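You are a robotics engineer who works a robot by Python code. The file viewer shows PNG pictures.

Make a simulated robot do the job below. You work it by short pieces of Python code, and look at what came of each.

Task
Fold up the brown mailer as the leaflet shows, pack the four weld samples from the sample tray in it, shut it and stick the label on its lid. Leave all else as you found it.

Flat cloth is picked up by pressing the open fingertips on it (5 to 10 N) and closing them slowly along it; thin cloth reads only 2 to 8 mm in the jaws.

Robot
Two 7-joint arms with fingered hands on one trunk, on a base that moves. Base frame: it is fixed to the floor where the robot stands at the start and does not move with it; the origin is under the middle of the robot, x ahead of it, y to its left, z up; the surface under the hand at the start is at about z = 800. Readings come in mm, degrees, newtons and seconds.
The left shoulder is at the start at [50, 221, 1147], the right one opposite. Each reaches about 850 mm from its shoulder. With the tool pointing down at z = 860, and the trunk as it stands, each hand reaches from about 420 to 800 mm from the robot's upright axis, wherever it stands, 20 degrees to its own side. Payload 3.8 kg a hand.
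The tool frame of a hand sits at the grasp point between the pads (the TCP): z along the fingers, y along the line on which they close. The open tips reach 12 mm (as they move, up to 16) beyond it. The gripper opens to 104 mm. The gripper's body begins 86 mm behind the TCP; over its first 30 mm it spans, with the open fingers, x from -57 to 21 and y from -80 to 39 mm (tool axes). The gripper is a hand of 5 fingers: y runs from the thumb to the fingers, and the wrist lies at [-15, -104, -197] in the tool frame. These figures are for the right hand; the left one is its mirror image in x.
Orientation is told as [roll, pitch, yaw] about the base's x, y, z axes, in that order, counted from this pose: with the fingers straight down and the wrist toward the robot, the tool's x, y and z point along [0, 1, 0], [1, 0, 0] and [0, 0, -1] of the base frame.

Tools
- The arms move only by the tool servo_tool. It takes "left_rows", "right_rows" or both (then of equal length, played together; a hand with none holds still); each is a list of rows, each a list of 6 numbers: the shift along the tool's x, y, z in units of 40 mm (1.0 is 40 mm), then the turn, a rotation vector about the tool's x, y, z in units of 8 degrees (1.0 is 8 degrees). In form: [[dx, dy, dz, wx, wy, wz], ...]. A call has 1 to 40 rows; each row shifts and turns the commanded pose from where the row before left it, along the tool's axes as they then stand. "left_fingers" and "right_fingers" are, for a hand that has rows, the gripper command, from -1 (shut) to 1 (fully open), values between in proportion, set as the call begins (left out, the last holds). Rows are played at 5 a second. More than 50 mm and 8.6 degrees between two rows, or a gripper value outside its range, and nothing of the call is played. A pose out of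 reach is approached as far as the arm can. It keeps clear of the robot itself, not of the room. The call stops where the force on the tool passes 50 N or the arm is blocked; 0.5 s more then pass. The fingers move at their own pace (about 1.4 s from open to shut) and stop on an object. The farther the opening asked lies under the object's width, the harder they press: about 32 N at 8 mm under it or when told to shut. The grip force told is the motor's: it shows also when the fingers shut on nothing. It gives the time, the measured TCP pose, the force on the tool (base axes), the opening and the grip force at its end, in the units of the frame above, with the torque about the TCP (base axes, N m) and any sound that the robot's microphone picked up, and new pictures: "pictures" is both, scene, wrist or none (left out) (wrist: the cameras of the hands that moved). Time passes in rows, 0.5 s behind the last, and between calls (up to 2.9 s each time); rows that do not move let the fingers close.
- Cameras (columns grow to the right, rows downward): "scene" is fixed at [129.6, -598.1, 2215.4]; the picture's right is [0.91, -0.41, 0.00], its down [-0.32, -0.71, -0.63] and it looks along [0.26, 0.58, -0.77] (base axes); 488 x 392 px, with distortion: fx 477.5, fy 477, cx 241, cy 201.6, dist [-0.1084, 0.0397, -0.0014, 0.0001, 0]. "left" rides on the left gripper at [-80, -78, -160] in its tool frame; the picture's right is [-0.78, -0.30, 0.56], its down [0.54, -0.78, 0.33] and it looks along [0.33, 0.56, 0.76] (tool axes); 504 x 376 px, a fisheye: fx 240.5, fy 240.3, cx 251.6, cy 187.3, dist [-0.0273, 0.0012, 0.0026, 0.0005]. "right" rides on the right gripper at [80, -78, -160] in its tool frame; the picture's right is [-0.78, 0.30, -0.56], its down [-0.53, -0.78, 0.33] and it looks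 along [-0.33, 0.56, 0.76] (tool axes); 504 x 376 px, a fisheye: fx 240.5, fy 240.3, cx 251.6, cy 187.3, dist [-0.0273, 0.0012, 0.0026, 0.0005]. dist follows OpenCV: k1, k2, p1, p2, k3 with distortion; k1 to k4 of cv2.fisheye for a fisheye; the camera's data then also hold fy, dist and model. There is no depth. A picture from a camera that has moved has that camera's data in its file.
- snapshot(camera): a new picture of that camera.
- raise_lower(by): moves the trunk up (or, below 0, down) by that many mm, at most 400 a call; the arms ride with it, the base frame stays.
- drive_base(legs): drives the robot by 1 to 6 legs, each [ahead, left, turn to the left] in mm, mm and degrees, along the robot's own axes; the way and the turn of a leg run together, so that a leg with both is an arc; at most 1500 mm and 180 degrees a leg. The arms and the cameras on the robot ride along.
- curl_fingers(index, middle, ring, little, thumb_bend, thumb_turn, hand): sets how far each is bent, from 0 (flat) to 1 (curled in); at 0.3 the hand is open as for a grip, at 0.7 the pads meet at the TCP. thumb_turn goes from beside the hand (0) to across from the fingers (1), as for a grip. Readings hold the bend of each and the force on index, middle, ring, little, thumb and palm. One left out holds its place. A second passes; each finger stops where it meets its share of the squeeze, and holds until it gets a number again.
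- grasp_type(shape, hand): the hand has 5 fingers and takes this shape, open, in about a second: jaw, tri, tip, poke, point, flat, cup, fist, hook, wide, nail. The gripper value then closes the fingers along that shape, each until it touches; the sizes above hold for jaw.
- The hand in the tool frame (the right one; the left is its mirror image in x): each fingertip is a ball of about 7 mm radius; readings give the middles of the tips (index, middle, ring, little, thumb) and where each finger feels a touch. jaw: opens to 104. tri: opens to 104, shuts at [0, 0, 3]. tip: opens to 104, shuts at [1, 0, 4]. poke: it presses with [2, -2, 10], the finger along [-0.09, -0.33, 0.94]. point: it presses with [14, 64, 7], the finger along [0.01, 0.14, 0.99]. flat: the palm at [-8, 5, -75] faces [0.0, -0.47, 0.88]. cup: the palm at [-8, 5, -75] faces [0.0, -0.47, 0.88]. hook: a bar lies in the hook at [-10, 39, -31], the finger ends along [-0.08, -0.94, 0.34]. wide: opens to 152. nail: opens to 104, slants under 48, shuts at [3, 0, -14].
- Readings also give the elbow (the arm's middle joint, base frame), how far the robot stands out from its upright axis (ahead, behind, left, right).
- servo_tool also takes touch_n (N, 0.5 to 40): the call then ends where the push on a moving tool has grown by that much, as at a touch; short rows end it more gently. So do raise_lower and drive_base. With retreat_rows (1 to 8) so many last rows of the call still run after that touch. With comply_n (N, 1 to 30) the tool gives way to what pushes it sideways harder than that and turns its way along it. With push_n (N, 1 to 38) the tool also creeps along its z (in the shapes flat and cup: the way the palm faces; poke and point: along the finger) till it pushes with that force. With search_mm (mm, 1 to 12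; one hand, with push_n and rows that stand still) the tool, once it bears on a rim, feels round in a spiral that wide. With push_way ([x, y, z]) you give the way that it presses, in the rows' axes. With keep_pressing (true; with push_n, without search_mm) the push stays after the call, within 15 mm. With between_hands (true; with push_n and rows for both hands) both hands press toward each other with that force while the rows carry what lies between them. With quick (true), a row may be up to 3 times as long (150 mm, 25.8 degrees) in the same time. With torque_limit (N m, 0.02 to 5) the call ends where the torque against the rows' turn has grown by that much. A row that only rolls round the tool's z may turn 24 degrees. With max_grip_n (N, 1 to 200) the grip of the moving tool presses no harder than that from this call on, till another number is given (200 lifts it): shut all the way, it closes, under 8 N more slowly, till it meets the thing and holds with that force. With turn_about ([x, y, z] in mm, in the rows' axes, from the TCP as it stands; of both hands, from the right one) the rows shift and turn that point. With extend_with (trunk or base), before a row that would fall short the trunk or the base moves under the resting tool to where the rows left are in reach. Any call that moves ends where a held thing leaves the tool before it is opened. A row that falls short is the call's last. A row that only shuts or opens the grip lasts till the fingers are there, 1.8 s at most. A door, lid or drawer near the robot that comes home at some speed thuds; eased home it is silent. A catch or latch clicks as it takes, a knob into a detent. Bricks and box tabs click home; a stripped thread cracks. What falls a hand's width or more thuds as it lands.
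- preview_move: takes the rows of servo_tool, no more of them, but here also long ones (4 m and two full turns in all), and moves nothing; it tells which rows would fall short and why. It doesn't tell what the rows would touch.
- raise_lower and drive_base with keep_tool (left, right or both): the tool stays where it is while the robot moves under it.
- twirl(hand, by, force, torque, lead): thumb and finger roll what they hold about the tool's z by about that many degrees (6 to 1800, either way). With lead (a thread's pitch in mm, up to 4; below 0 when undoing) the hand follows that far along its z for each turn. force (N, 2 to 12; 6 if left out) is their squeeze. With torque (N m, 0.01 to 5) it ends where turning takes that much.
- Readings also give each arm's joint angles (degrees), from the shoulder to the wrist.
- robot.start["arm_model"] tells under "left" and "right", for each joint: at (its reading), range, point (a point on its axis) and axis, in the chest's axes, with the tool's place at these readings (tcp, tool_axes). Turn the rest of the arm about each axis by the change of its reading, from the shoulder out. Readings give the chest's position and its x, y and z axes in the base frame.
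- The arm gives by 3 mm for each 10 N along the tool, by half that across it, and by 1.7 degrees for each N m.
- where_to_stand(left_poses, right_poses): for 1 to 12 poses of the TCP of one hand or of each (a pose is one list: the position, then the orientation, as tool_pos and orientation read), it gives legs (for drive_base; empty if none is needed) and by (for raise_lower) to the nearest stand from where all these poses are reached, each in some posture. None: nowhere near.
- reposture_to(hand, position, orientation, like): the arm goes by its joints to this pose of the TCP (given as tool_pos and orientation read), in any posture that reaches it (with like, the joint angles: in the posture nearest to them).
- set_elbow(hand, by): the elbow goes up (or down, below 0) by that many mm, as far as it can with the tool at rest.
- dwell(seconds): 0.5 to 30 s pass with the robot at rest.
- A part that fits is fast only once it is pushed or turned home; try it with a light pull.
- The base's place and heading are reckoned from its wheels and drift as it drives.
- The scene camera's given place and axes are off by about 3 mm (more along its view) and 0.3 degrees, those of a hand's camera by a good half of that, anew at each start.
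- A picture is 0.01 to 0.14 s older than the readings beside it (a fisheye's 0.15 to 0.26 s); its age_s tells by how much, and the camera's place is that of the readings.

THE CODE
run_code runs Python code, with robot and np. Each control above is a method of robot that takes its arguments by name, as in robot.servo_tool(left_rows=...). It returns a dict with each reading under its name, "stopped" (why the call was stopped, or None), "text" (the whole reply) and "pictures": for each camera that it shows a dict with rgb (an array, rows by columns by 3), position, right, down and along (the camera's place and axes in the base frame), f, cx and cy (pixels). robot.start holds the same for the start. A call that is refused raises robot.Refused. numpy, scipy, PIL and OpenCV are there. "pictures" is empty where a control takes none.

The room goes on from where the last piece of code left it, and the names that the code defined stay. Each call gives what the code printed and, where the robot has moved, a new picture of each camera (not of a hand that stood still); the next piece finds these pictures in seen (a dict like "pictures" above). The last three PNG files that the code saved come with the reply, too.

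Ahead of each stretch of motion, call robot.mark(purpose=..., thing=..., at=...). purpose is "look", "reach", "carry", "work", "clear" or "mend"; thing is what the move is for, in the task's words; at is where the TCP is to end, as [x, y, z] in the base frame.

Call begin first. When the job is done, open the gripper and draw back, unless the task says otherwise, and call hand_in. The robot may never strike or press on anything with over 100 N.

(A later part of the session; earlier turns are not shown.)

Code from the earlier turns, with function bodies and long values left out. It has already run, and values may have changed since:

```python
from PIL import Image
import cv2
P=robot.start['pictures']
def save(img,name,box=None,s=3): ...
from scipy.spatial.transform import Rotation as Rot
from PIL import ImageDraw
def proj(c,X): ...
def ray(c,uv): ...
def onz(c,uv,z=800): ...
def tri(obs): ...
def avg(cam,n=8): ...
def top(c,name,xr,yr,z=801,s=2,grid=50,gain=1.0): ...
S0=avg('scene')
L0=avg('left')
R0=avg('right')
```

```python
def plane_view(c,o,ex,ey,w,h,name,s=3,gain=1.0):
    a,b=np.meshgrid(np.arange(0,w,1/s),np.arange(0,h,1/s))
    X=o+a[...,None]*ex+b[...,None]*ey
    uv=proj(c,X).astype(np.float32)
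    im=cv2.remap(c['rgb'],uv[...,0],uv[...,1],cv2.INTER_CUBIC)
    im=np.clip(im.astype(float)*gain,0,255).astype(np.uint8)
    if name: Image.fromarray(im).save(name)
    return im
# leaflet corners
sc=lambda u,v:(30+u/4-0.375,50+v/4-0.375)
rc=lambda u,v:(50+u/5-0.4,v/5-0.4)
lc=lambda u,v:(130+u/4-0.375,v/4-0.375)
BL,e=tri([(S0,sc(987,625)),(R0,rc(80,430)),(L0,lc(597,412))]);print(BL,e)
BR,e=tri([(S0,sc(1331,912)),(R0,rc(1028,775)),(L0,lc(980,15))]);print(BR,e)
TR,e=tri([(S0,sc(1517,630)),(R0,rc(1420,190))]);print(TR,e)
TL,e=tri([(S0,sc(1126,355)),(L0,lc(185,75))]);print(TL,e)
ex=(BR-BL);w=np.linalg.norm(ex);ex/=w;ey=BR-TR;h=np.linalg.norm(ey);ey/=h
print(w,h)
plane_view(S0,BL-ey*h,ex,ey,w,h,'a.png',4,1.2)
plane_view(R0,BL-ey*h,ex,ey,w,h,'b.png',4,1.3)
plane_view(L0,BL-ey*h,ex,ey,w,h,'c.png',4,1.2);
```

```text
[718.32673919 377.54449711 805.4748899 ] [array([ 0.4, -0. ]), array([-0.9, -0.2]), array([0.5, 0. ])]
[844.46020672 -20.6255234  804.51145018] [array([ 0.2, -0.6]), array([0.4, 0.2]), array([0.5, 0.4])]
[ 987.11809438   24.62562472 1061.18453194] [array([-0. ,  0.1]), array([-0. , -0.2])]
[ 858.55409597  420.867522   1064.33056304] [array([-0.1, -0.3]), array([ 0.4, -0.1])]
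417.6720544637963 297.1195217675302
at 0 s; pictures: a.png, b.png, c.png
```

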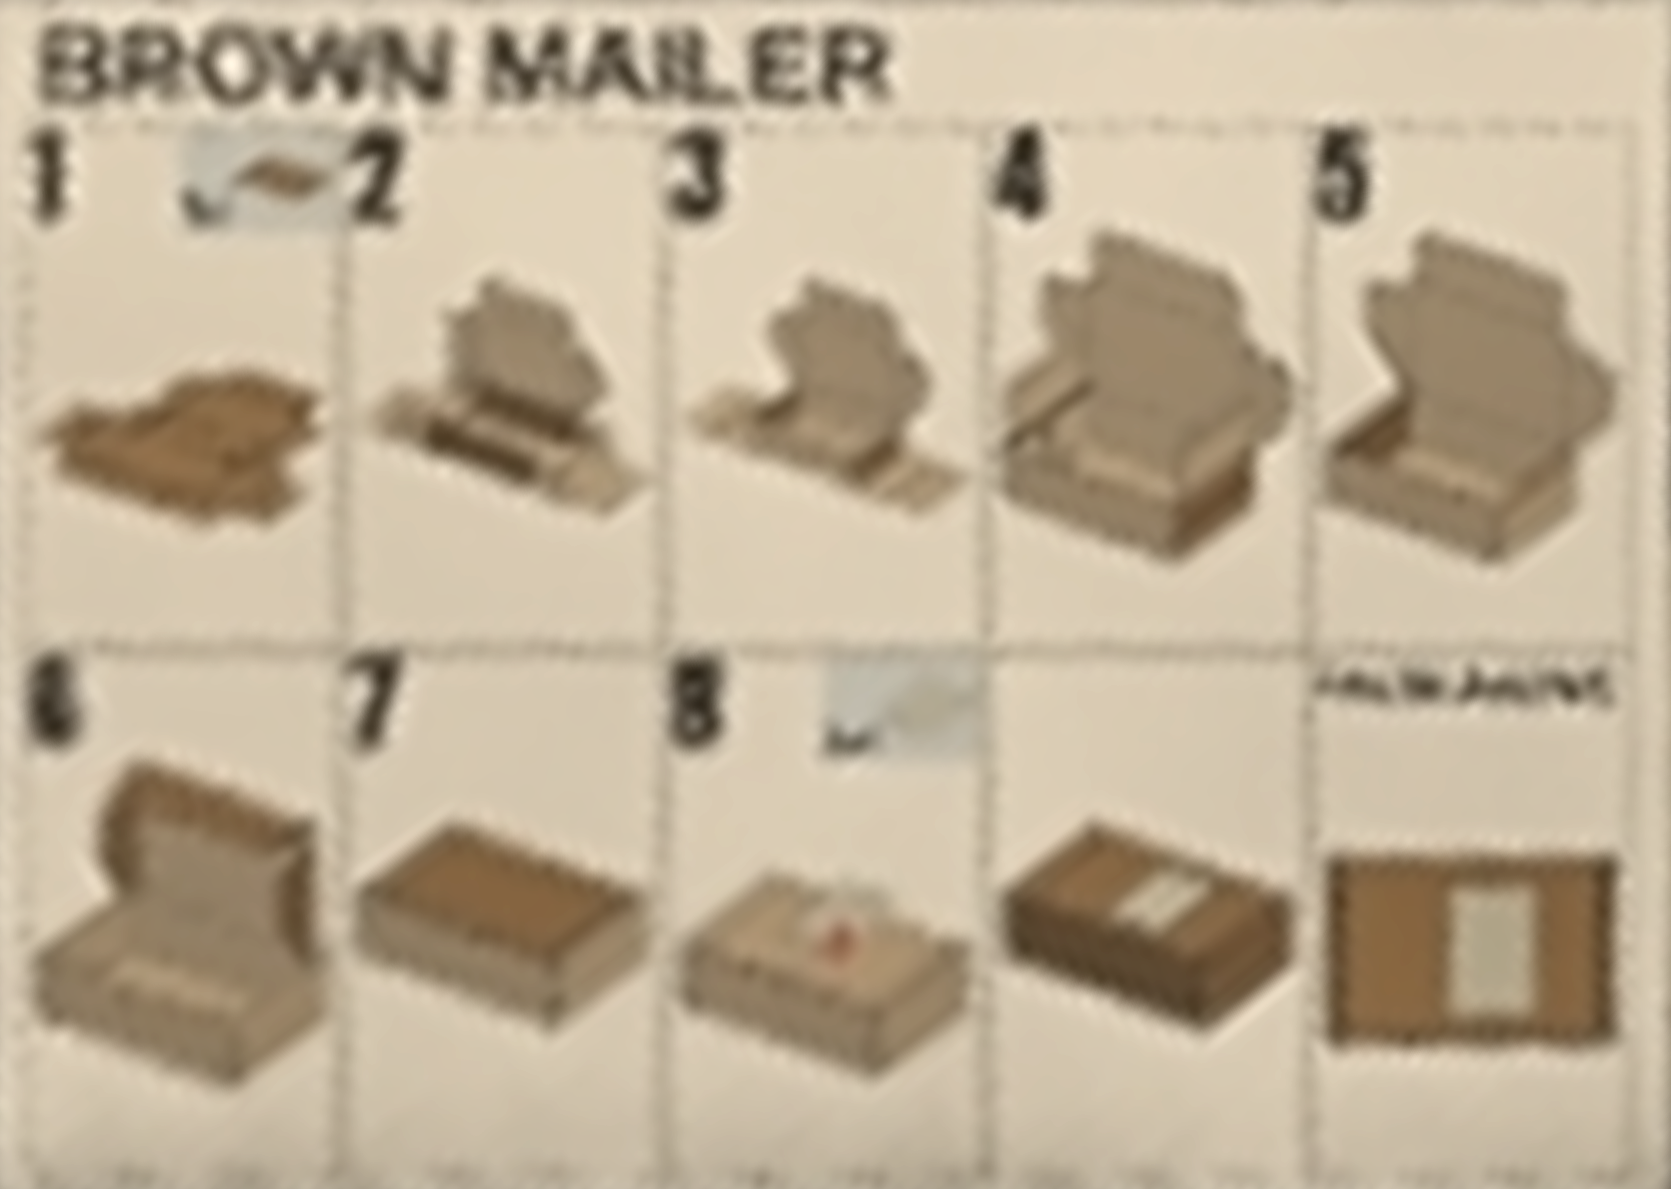

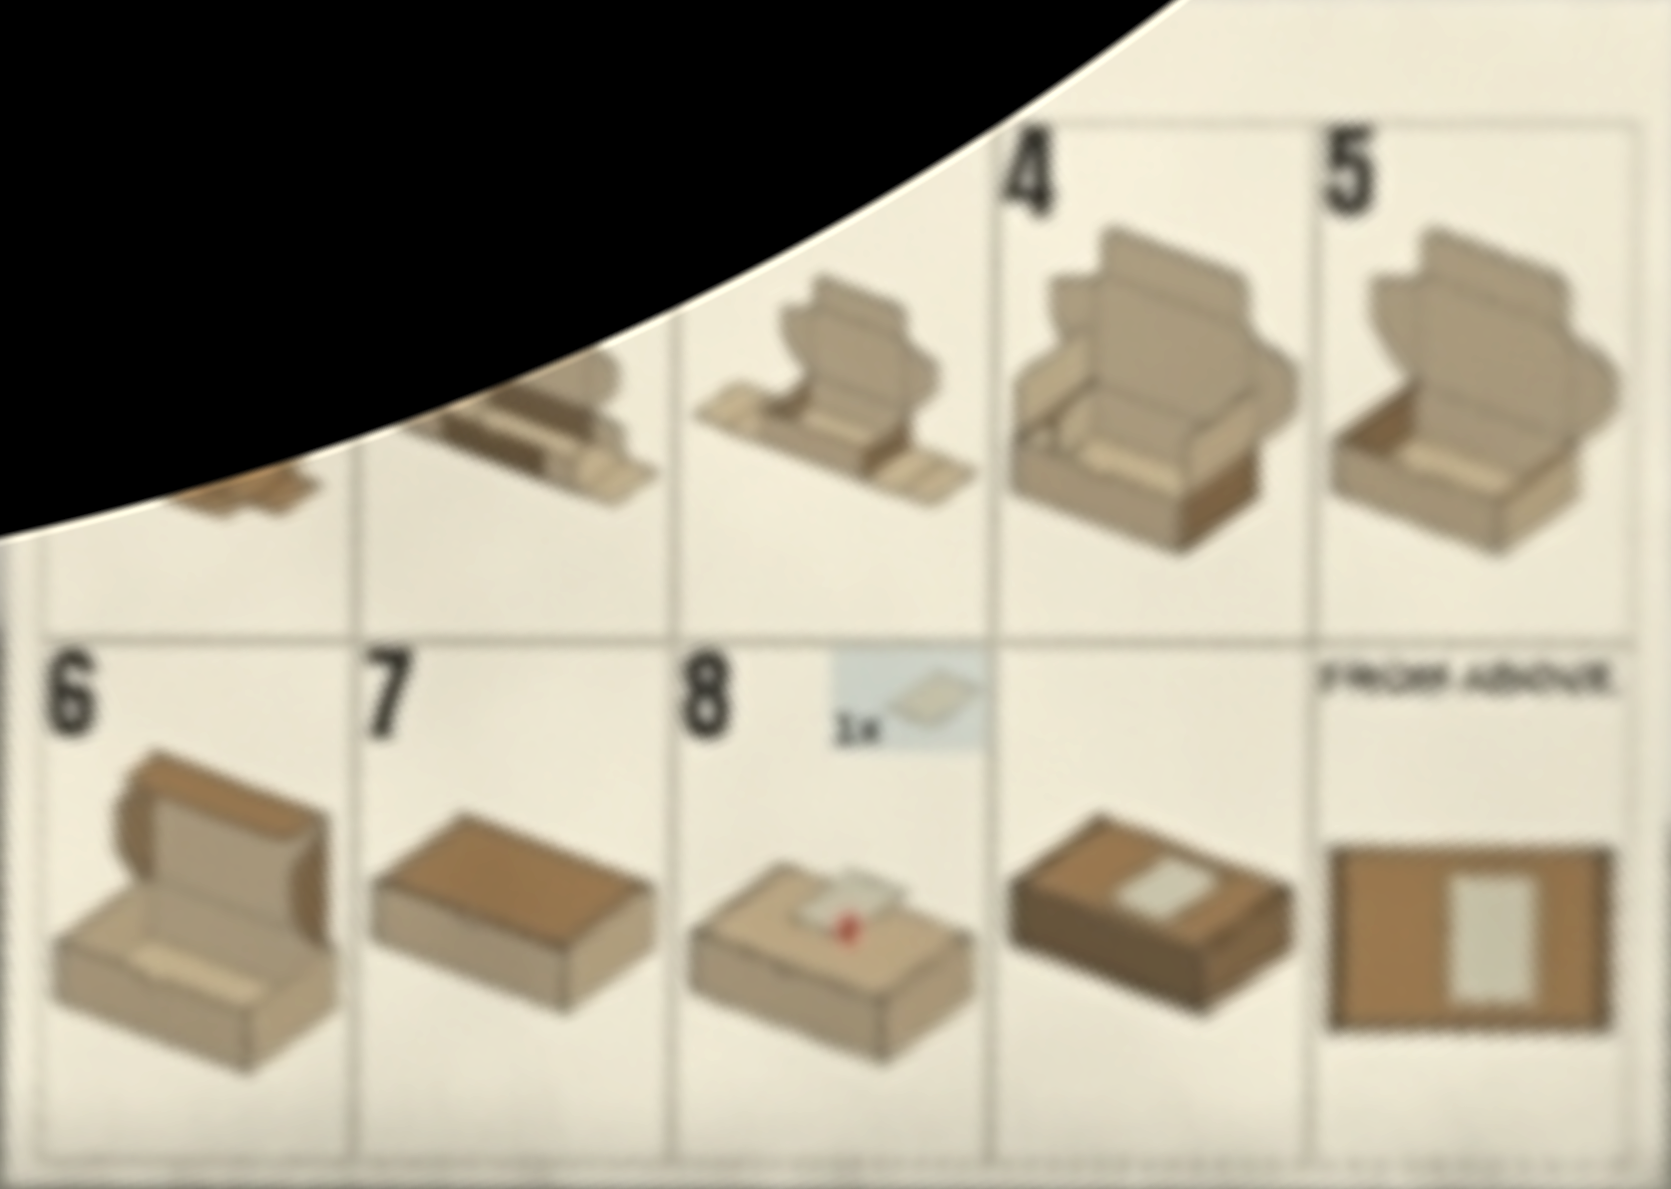

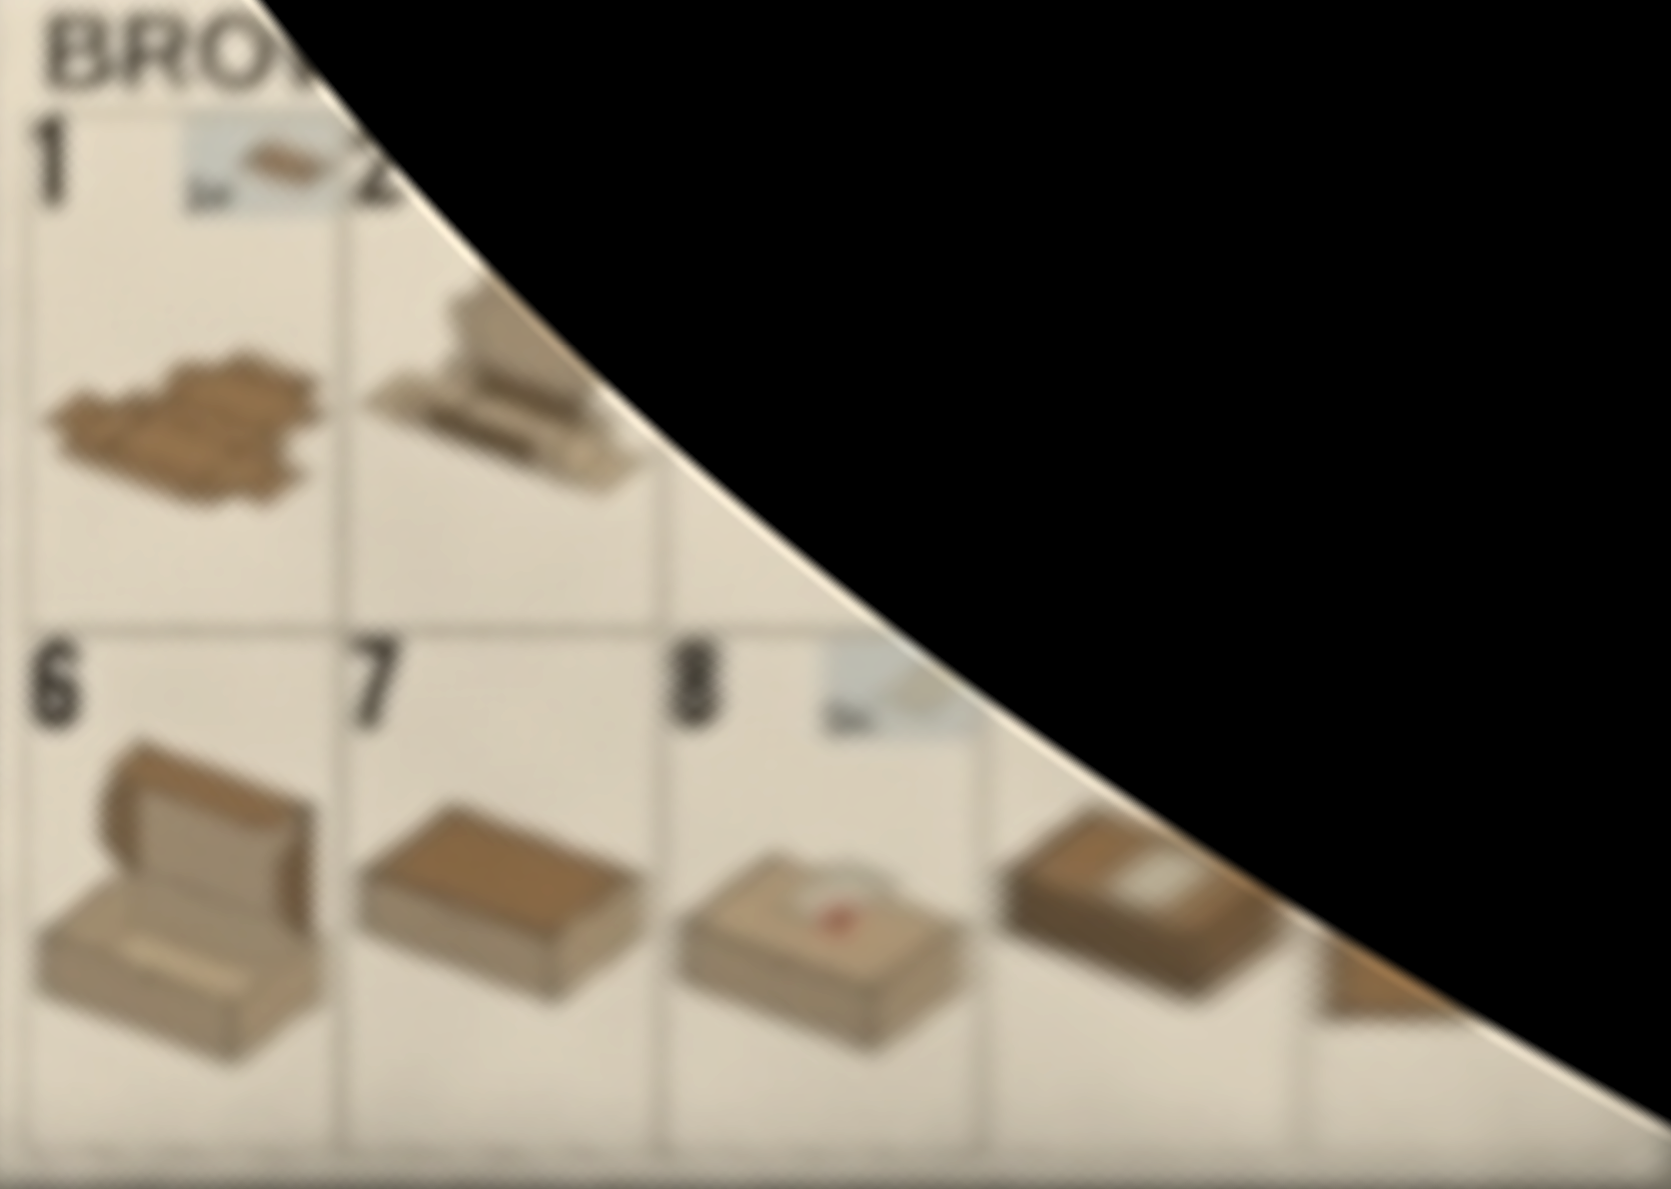

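```python
def Rz(a):
    a=np.radians(a);return np.array([[np.cos(a),-np.sin(a),0],[np.sin(a),np.cos(a),0],[0,0,1]])
def topb(c,name,o,yaw,ur,vr,z=803,s=2,grid=50,gain=1.3):
    us=np.arange(ur[1],ur[0],-1/s); vs=np.arange(vr[1],vr[0],-1/s)
    U,V=np.meshgrid(us,vs,indexing='ij')
    X=np.stack([U,V,0*U],-1)@Rz(yaw).T+np.array([o[0],o[1],z])
    uv=proj(c,X).astype(np.float32)
    im=cv2.remap(c['rgb'],uv[...,0],uv[...,1],cv2.INTER_CUBIC)
    im=np.clip(im.astype(float)*gain,0,255).astype(np.uint8)
    I=Image.fromarray(im);D=ImageDraw.Draw(I)
    if grid:
        for x in range(int(np.ceil(ur[0]/grid)*grid),int(ur[1]),grid):
            D.text((2,(ur[1]-x)*s-5),str(x),fill=(255,255,0))
            for y in range(int(np.ceil(vr[0]/grid)*grid),int(vr[1]),grid):
                u=(vr[1]-y)*s;v=(ur[1]-x)*s
                D.line([u-3,v,u+3,v],fill=(0,255,255));D.line([u,v-3,u,v+3],fill=(0,255,255))
        for y in range(int(np.ceil(vr[0]/grid)*grid),int(vr[1]),grid):
            D.text(((vr[1]-y)*s-8,2),str(y),fill=(255,255,0))
    if name: I.save(name)
    return I
topb(L0,'a.png',(411,520),18.7,(-250,450),(-350,350),s=2);
topb(S0,'b.png',(411,520),18.7,(-250,450),(-350,350),s=2);
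topb(R0,'c.png',(411,520),18.7,(-250,450),(-750,-50),s=2);
```

```text
at 0 s; pictures: a.png, b.png, c.png
```

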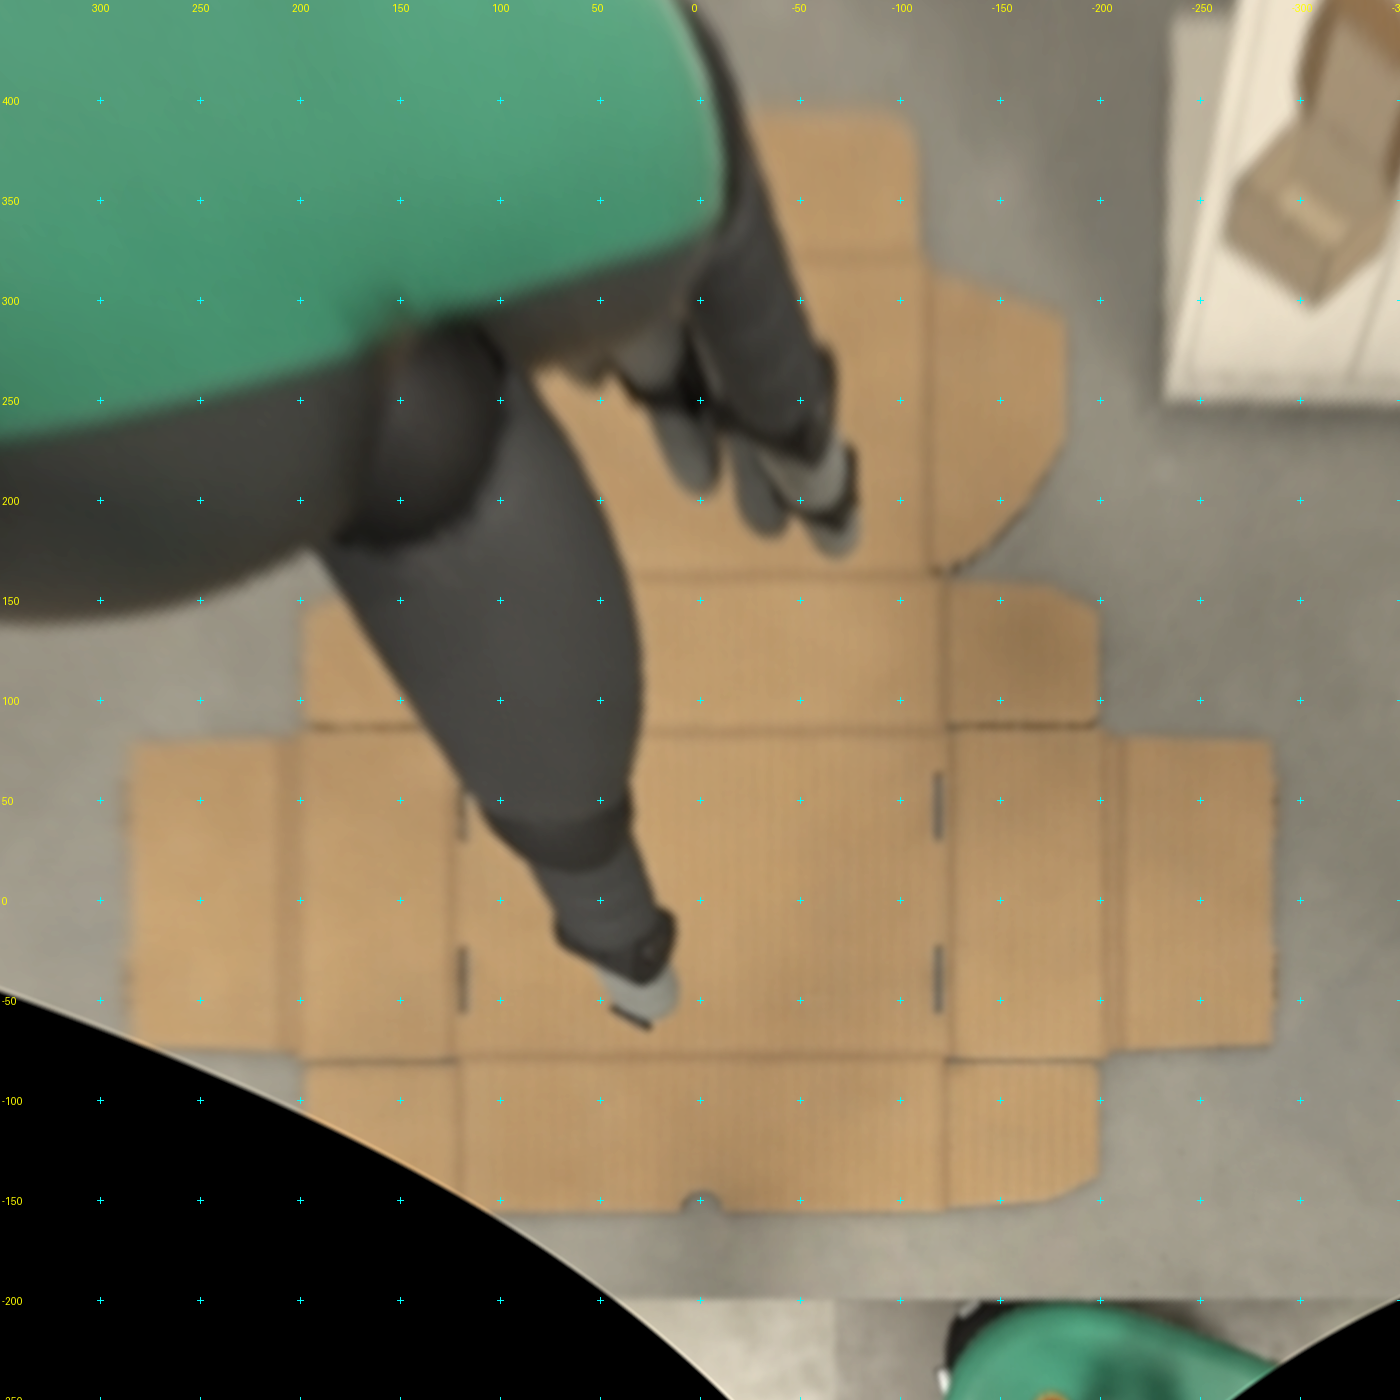

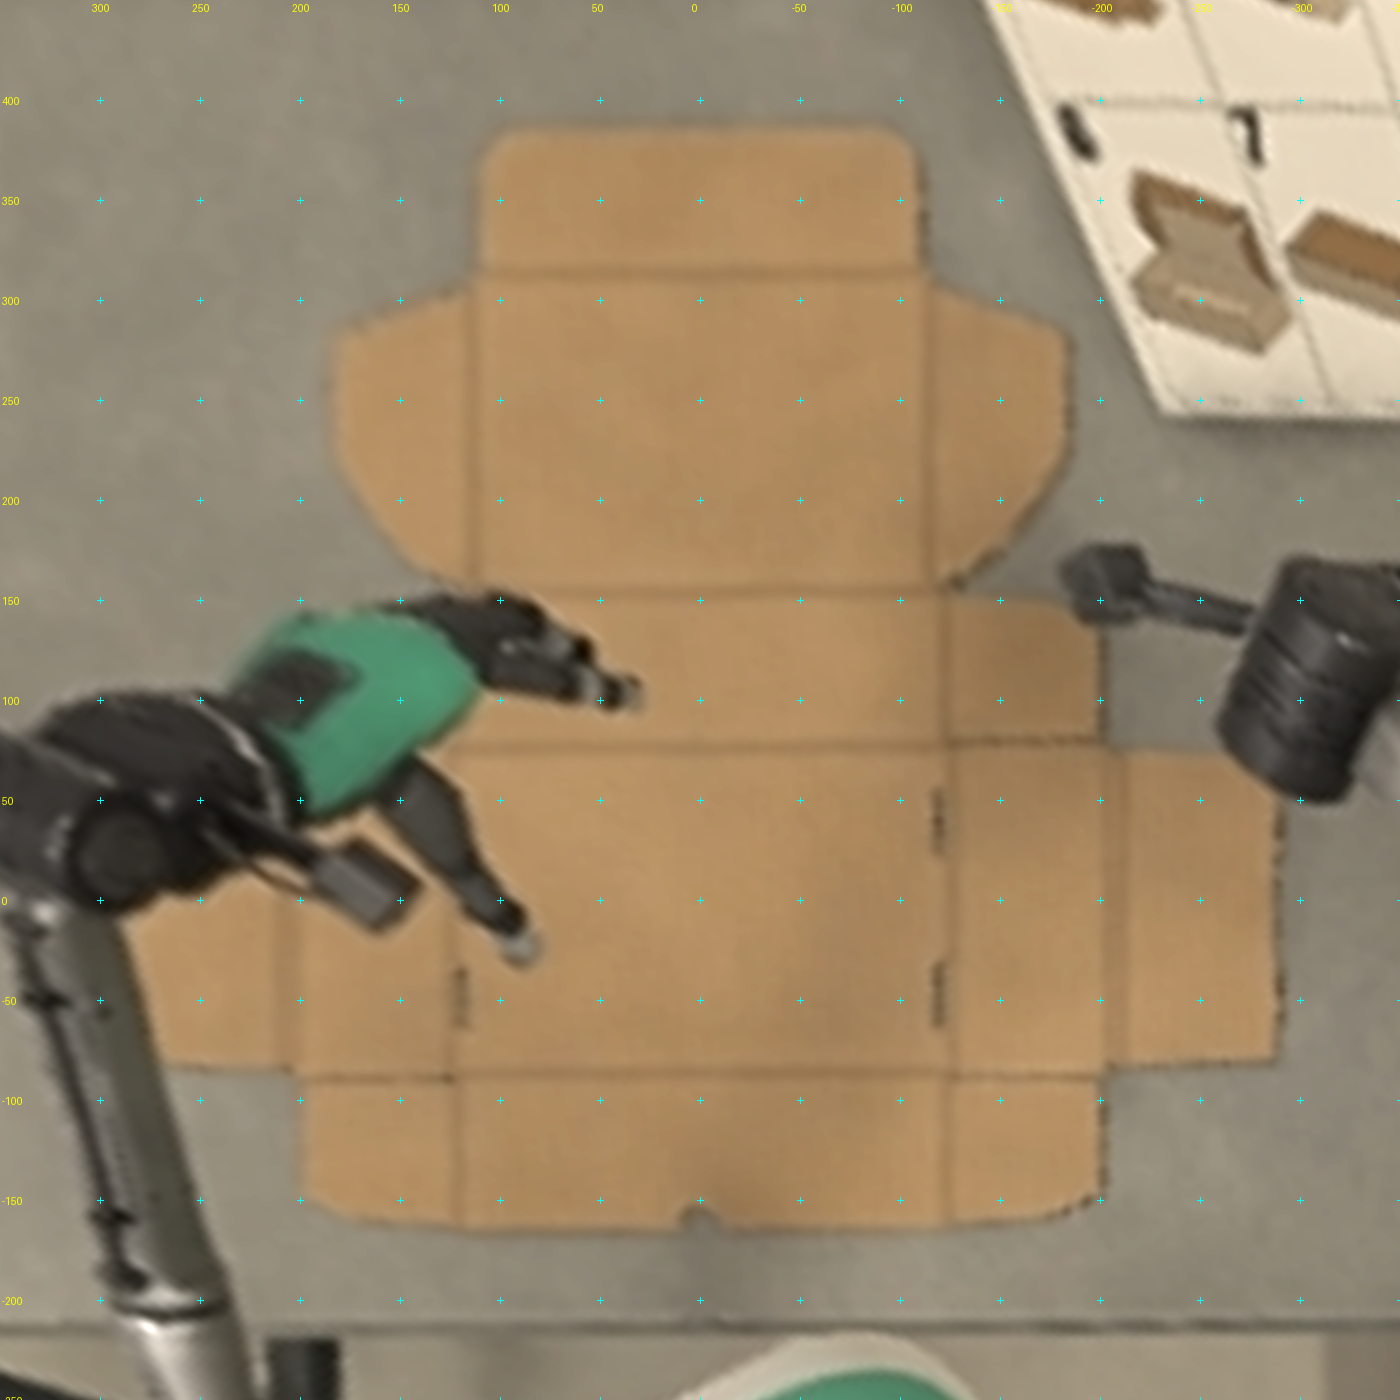

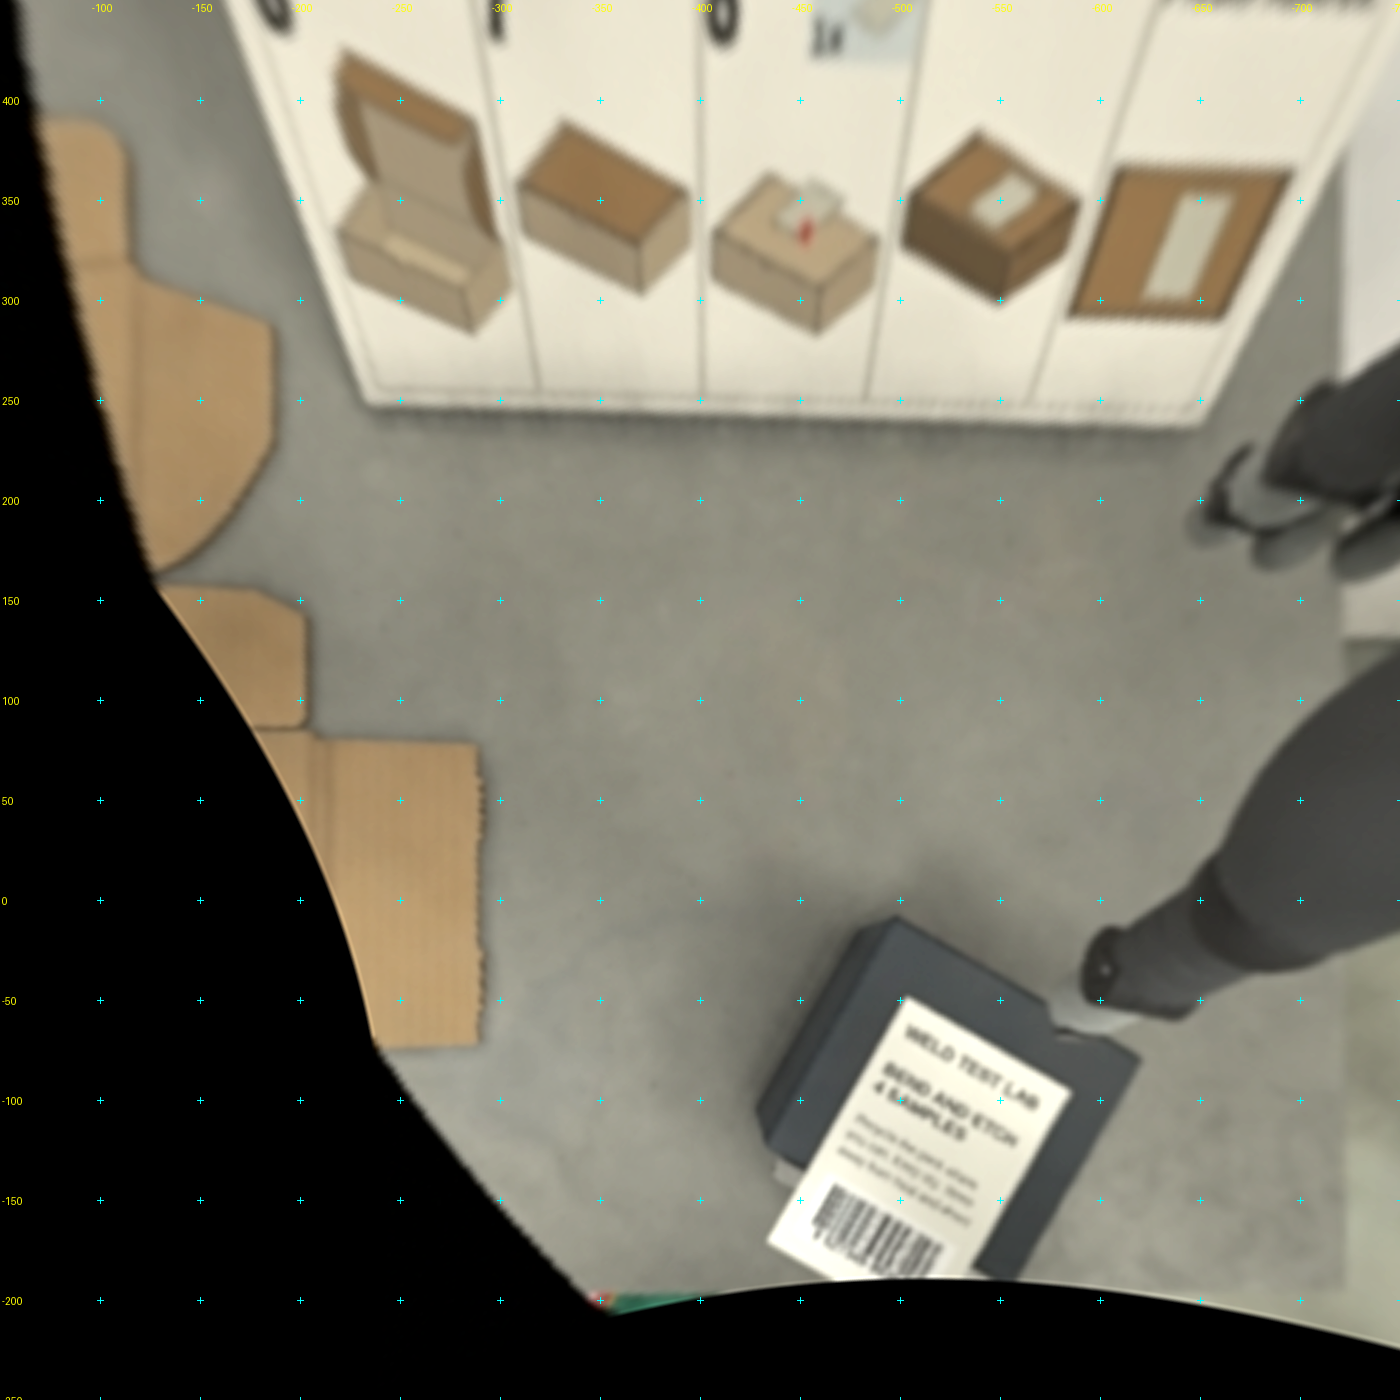

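```python
from scipy.optimize import least_squares
AM=robot.start['arm_model']
R0m=np.array([[0,1,0],[1,0,0],[0,0,-1.]]).T
def ori2R(o): return Rot.from_euler('xyz',o,degrees=True).as_matrix()@R0m
def R2ori(R): return Rot.from_matrix(R@R0m.T).as_euler('xyz',degrees=True)
def fk(h,q,pts=False):
    m=AM[h];R=np.eye(3);t=np.zeros(3);Pp=[]
    for i in range(7):
        a=np.array(m['axis'][i]);a=a/np.linalg.norm(a);p=np.array(m['point'][i])
        Pp.append(R@p+t)
        Ri=Rot.from_rotvec(a*np.radians(q[i]-m['at'][i])).as_matrix()
        t=R@(p-Ri@p)+t;R=R@Ri
    T=R@np.array(m['tcp'])+t;RR=R@np.array(m['tool_axes']).T
    return (T,RR,Pp) if pts else (T,RR)
def ik(h,p,R,q0,chest,w=0.02):
    cp,cR=chest
    pl=cR.T@(p-cp);Rl=cR.T@R
    rg=np.array(AM[h]['range']);lo=rg[:,0]+3;hi=rg[:,1]-3
    def f(q):
        T,RR=fk(h,q)
        return np.r_[T-pl,200*Rot.from_matrix(RR@Rl.T).as_rotvec(),w*(q-q0)]
    s=least_squares(f,np.clip(q0,lo+.1,hi-.1),bounds=(lo,hi),max_nfev=60)
    return s.x,np.linalg.norm(s.fun[:6])
st=robot.start
chest0=(np.array(st['chest position']),np.array(st['chest axes']).T)
for h in ['left','right']:
    T,RR,Pp=fk(h,st[h+'_joint angles'],True)
    print(chest0[0]+chest0[1]@T,R2ori(chest0[1]@RR))
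    print([np.round(RR.T@(p-T)) for p in Pp[3:]], RR.T@np.array(AM[h]['axis'][6]))
import time
t0=time.time()
for h,sg in [('left',1),('right',-1)]:
  for pos in [(400,70*sg,812),(560,60*sg,812),(560,290*sg,812),(800,190*sg,812)]:
    out=[]
    for yaw in [-135,-90,-45,0,45,90,135]:
        q,e=ik(h,np.array(pos,float),ori2R([0,0,yaw]),np.array(st[h+'_joint angles']),chest0)
        out.append((yaw,int(e)))
    print(h,pos,out)
print(time.time()-t0)
save(L0['rgb'],'a.png',(150,130,330,330),7)
save(R0['rgb'],'b.png',(200,130,380,330),7)
```

```text
[392.18582749 436.69702115 995.67514155] [-0.05918928  0.07717301 -0.08414027]
[array([  25., -355.,   16.]), array([  40., -268.,  -47.]), array([  15., -104., -197.]), array([  15.,  -71., -153.])] [-7.16651782e-04 -6.02665496e-01 -7.97937132e-01]
[ 583.42197095   37.4512657  1003.12489767] [-0.00954317 -0.00708448  0.07040677]
[array([-302., -245., -117.]), array([-217., -181., -140.]), array([ -15., -104., -197.]), array([ -15.,  -71., -153.])] [-6.02278539e-04  6.01597330e-01  7.98848254e-01]
left (400, 70, 812) [(-135, 0), (-90, 0), (-45, 0), (0, 0), (45, 0), (90, 41), (135, 114)]
left (560, 60, 812) [(-135, 0), (-90, 0), (-45, 0), (0, 0), (45, 0), (90, 18), (135, 10)]
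left (560, 290, 812) [(-135, 1), (-90, 0), (-45, 0), (0, 0), (45, 0), (90, 0), (135, 0)]
left (800, 190, 812) [(-135, 150), (-90, 107), (-45, 57), (0, 28), (45, 46), (90, 94), (135, 141)]
right (400, -70, 812) [(-135, 0), (-90, 0), (-45, 0), (0, 0), (45, 0), (90, 44), (135, 133)]
right (560, -60, 812) [(-135, 10), (-90, 0), (-45, 0), (0, 0), (45, 0), (90, 54), (135, 101)]
right (560, -290, 812) [(-135, 0), (-90, 0), (-45, 0), (0, 0), (45, 44), (90, 64), (135, 116)]
right (800, -190, 812) [(-135, 140), (-90, 94), (-45, 46), (0, 28), (45, 98), (90, 116), (135, 180)]
14.401265621185303
at 0 s; pictures: a.png, b.png
```

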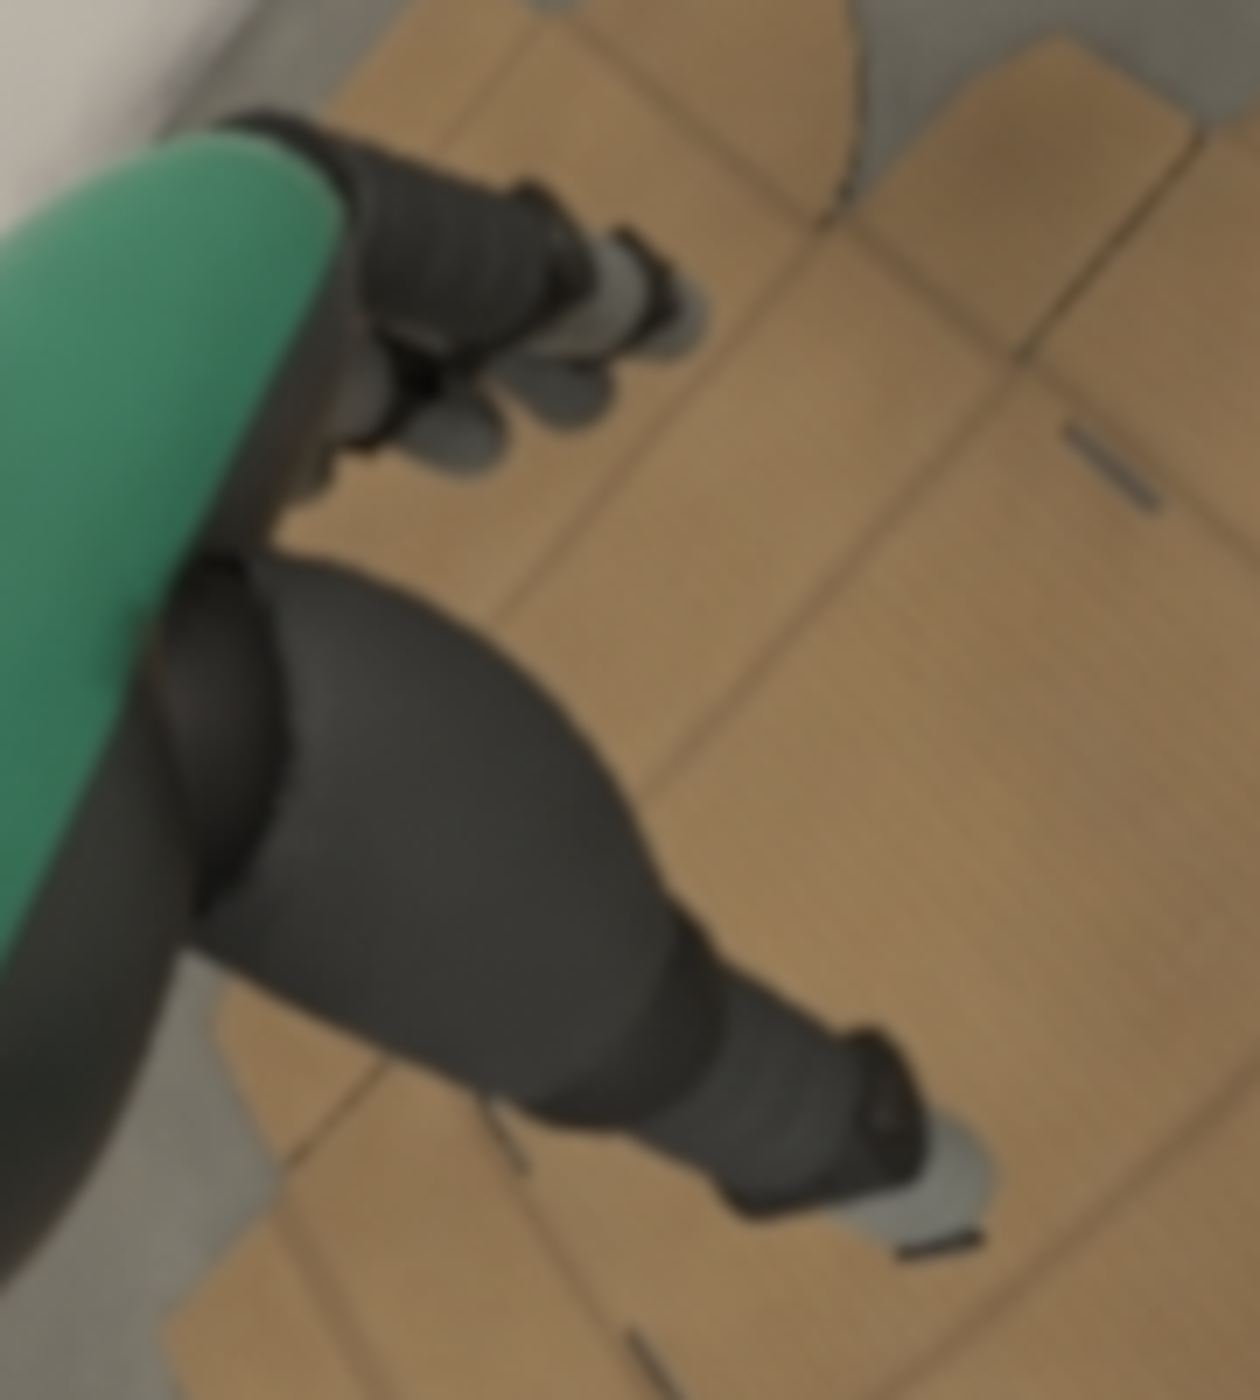

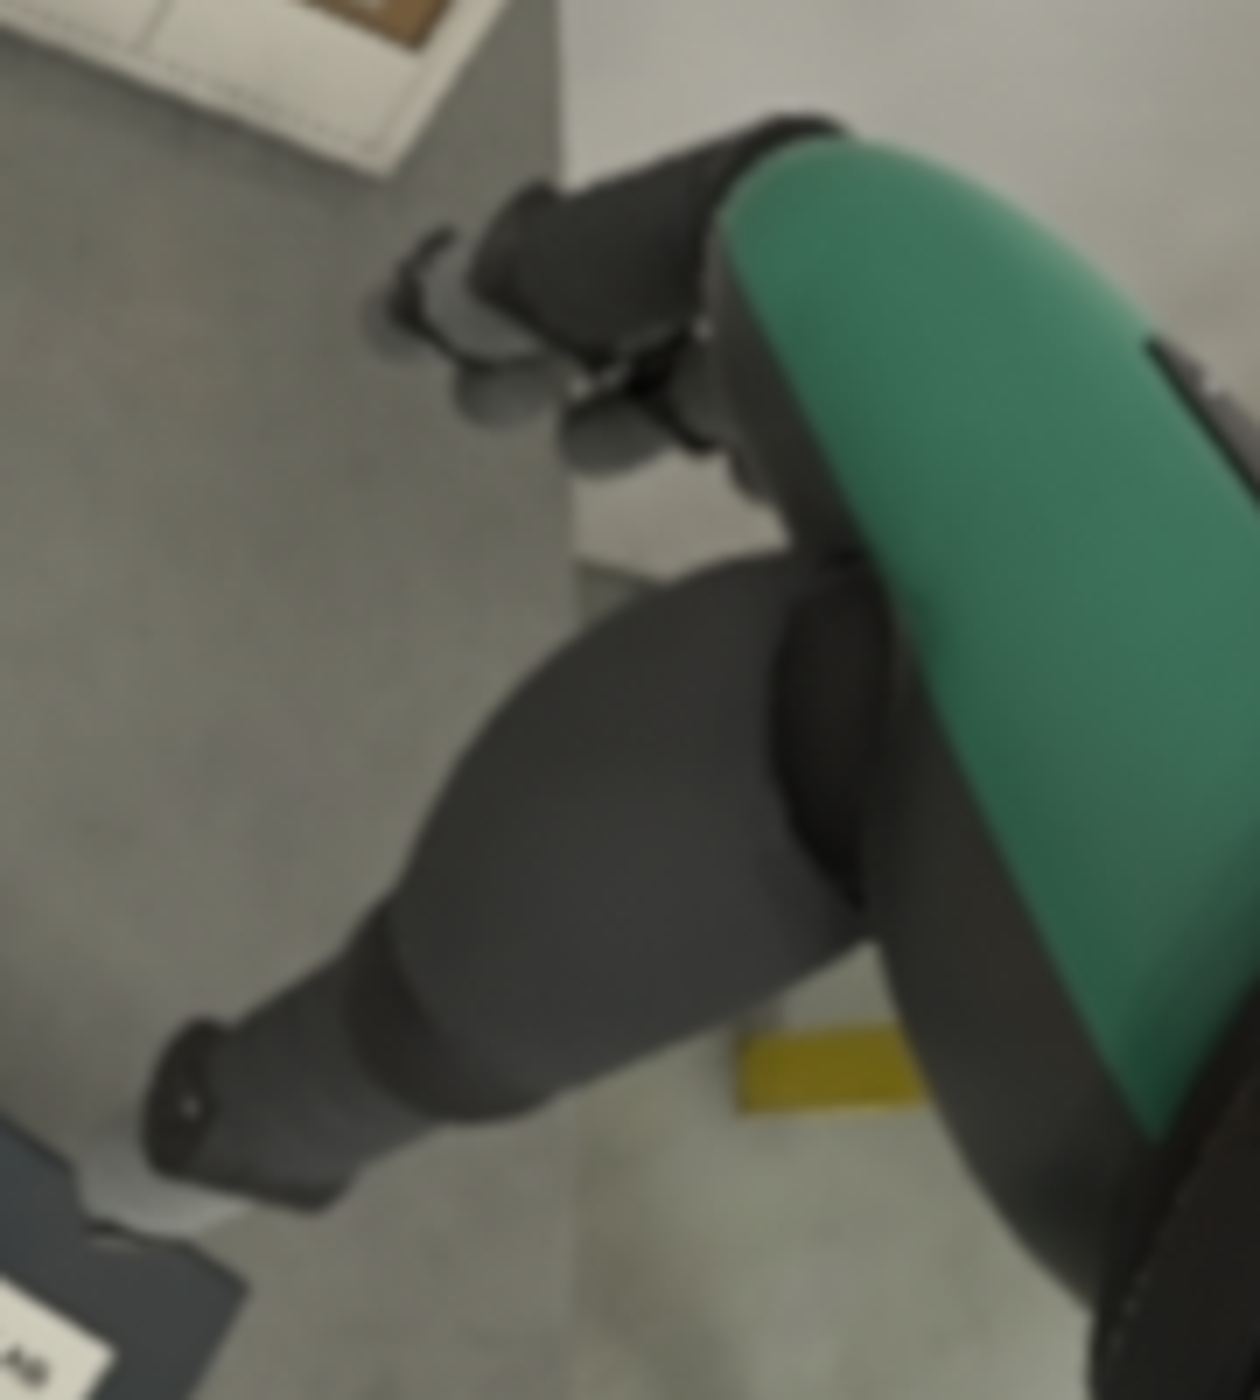

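```python
robot.mark(purpose='reach',thing='brown mailer',at=[445,570,1003])
r=robot.drive_base(legs=[[-37,361,18.6]])
print(r['text'])
```

```text
t: 3.2
left_tool_pos: [142.4, 889.5, 996.2]
left_orientation: [-0.1, 0.0, 18.3]
left_ft_force: [-0.3, 0.0, -0.9]
left_wrist_torque: [0.0, -0.02, 0.0]
left_finger_gap: 103.8
left_gripper_force: 0.1
left_shape: jaw
left_bend: [0.3, 0.3, 0.3, 0.3, 0.3, 0.97]
left_finger forces: [0.0, 0.1, 0.0, 0.1, 0.0, 0.1]
left_fingertips: [[-5.7, 58.2, 2.5], [10.6, 59.1, 3.9], [27.5, 60.1, -0.2], [43.5, 56.6, -19.2], [-0.1, -59.7, 1.5]]
left_joint angles: [-3.7, 51.6, 44.3, 126.1, 64.1, -95.6, 6.4]
left_elbow: [-202.2, 799.2, 979.4]
right_tool_pos: [449.4, 568.9, 1002.2]
right_orientation: [0.0, 0.0, 18.3]
right_ft_force: [-0.8, -0.3, 0.4]
right_wrist_torque: [-0.03, -0.01, 0.0]
right_finger_gap: 103.7
right_gripper_force: 0.0
right_shape: jaw
right_bend: [0.3, 0.3, 0.3, 0.3, 0.3, 0.97]
right_finger forces: [0.0, 0.0, 0.0, 0.0, 0.1, 0.0]
right_fingertips: [[5.5, 57.9, 2.8], [-11.3, 58.9, 4.0], [-27.8, 59.3, 0.9], [-43.2, 57.1, -19.0], [0.5, -59.1, 2.2]]
right_joint angles: [91.2, 14.1, -72.8, 85.5, -132.4, 89.9, -115.3]
right_elbow: [316.3, 203.2, 1121.6]
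trunk travel left (down, up): [-225.0, 231.0]
robot x, y, heading: [-94.4, 349.3, 18.1]
stands out: [660.0, 358.0, 531.0, 335.0]
chest position: [-81.7, 354.5, 1152.2]
chest axes: [[0.9399, 0.3111, -0.1409], [-0.3143, 0.9493, -0.0009], [0.1335, 0.0452, 0.99]]
at 3 s; pictures: scene, right, left
```

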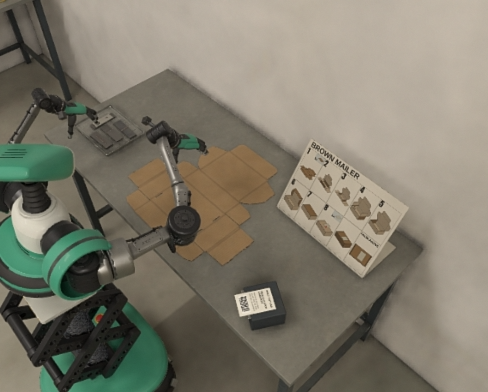

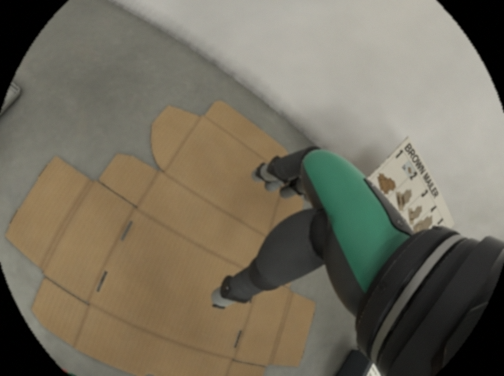

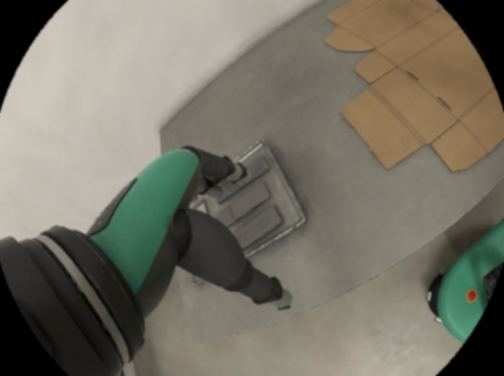

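```python
last=r
S1=avg('scene');L1=avg('left');R1=avg('right')
topb(R1,'a.png',(414,521),18.7,(-220,420),(-320,320),s=2);
topb(L1,'b.png',(414,521),18.7,(-220,420),(-100,800),s=1.6);
topb(S1,'c.png',(406,518.5),18.7,(-220,420),(-750,800),s=1.2);
```

```text
at 3 s; pictures: a.png, b.png, c.png
```

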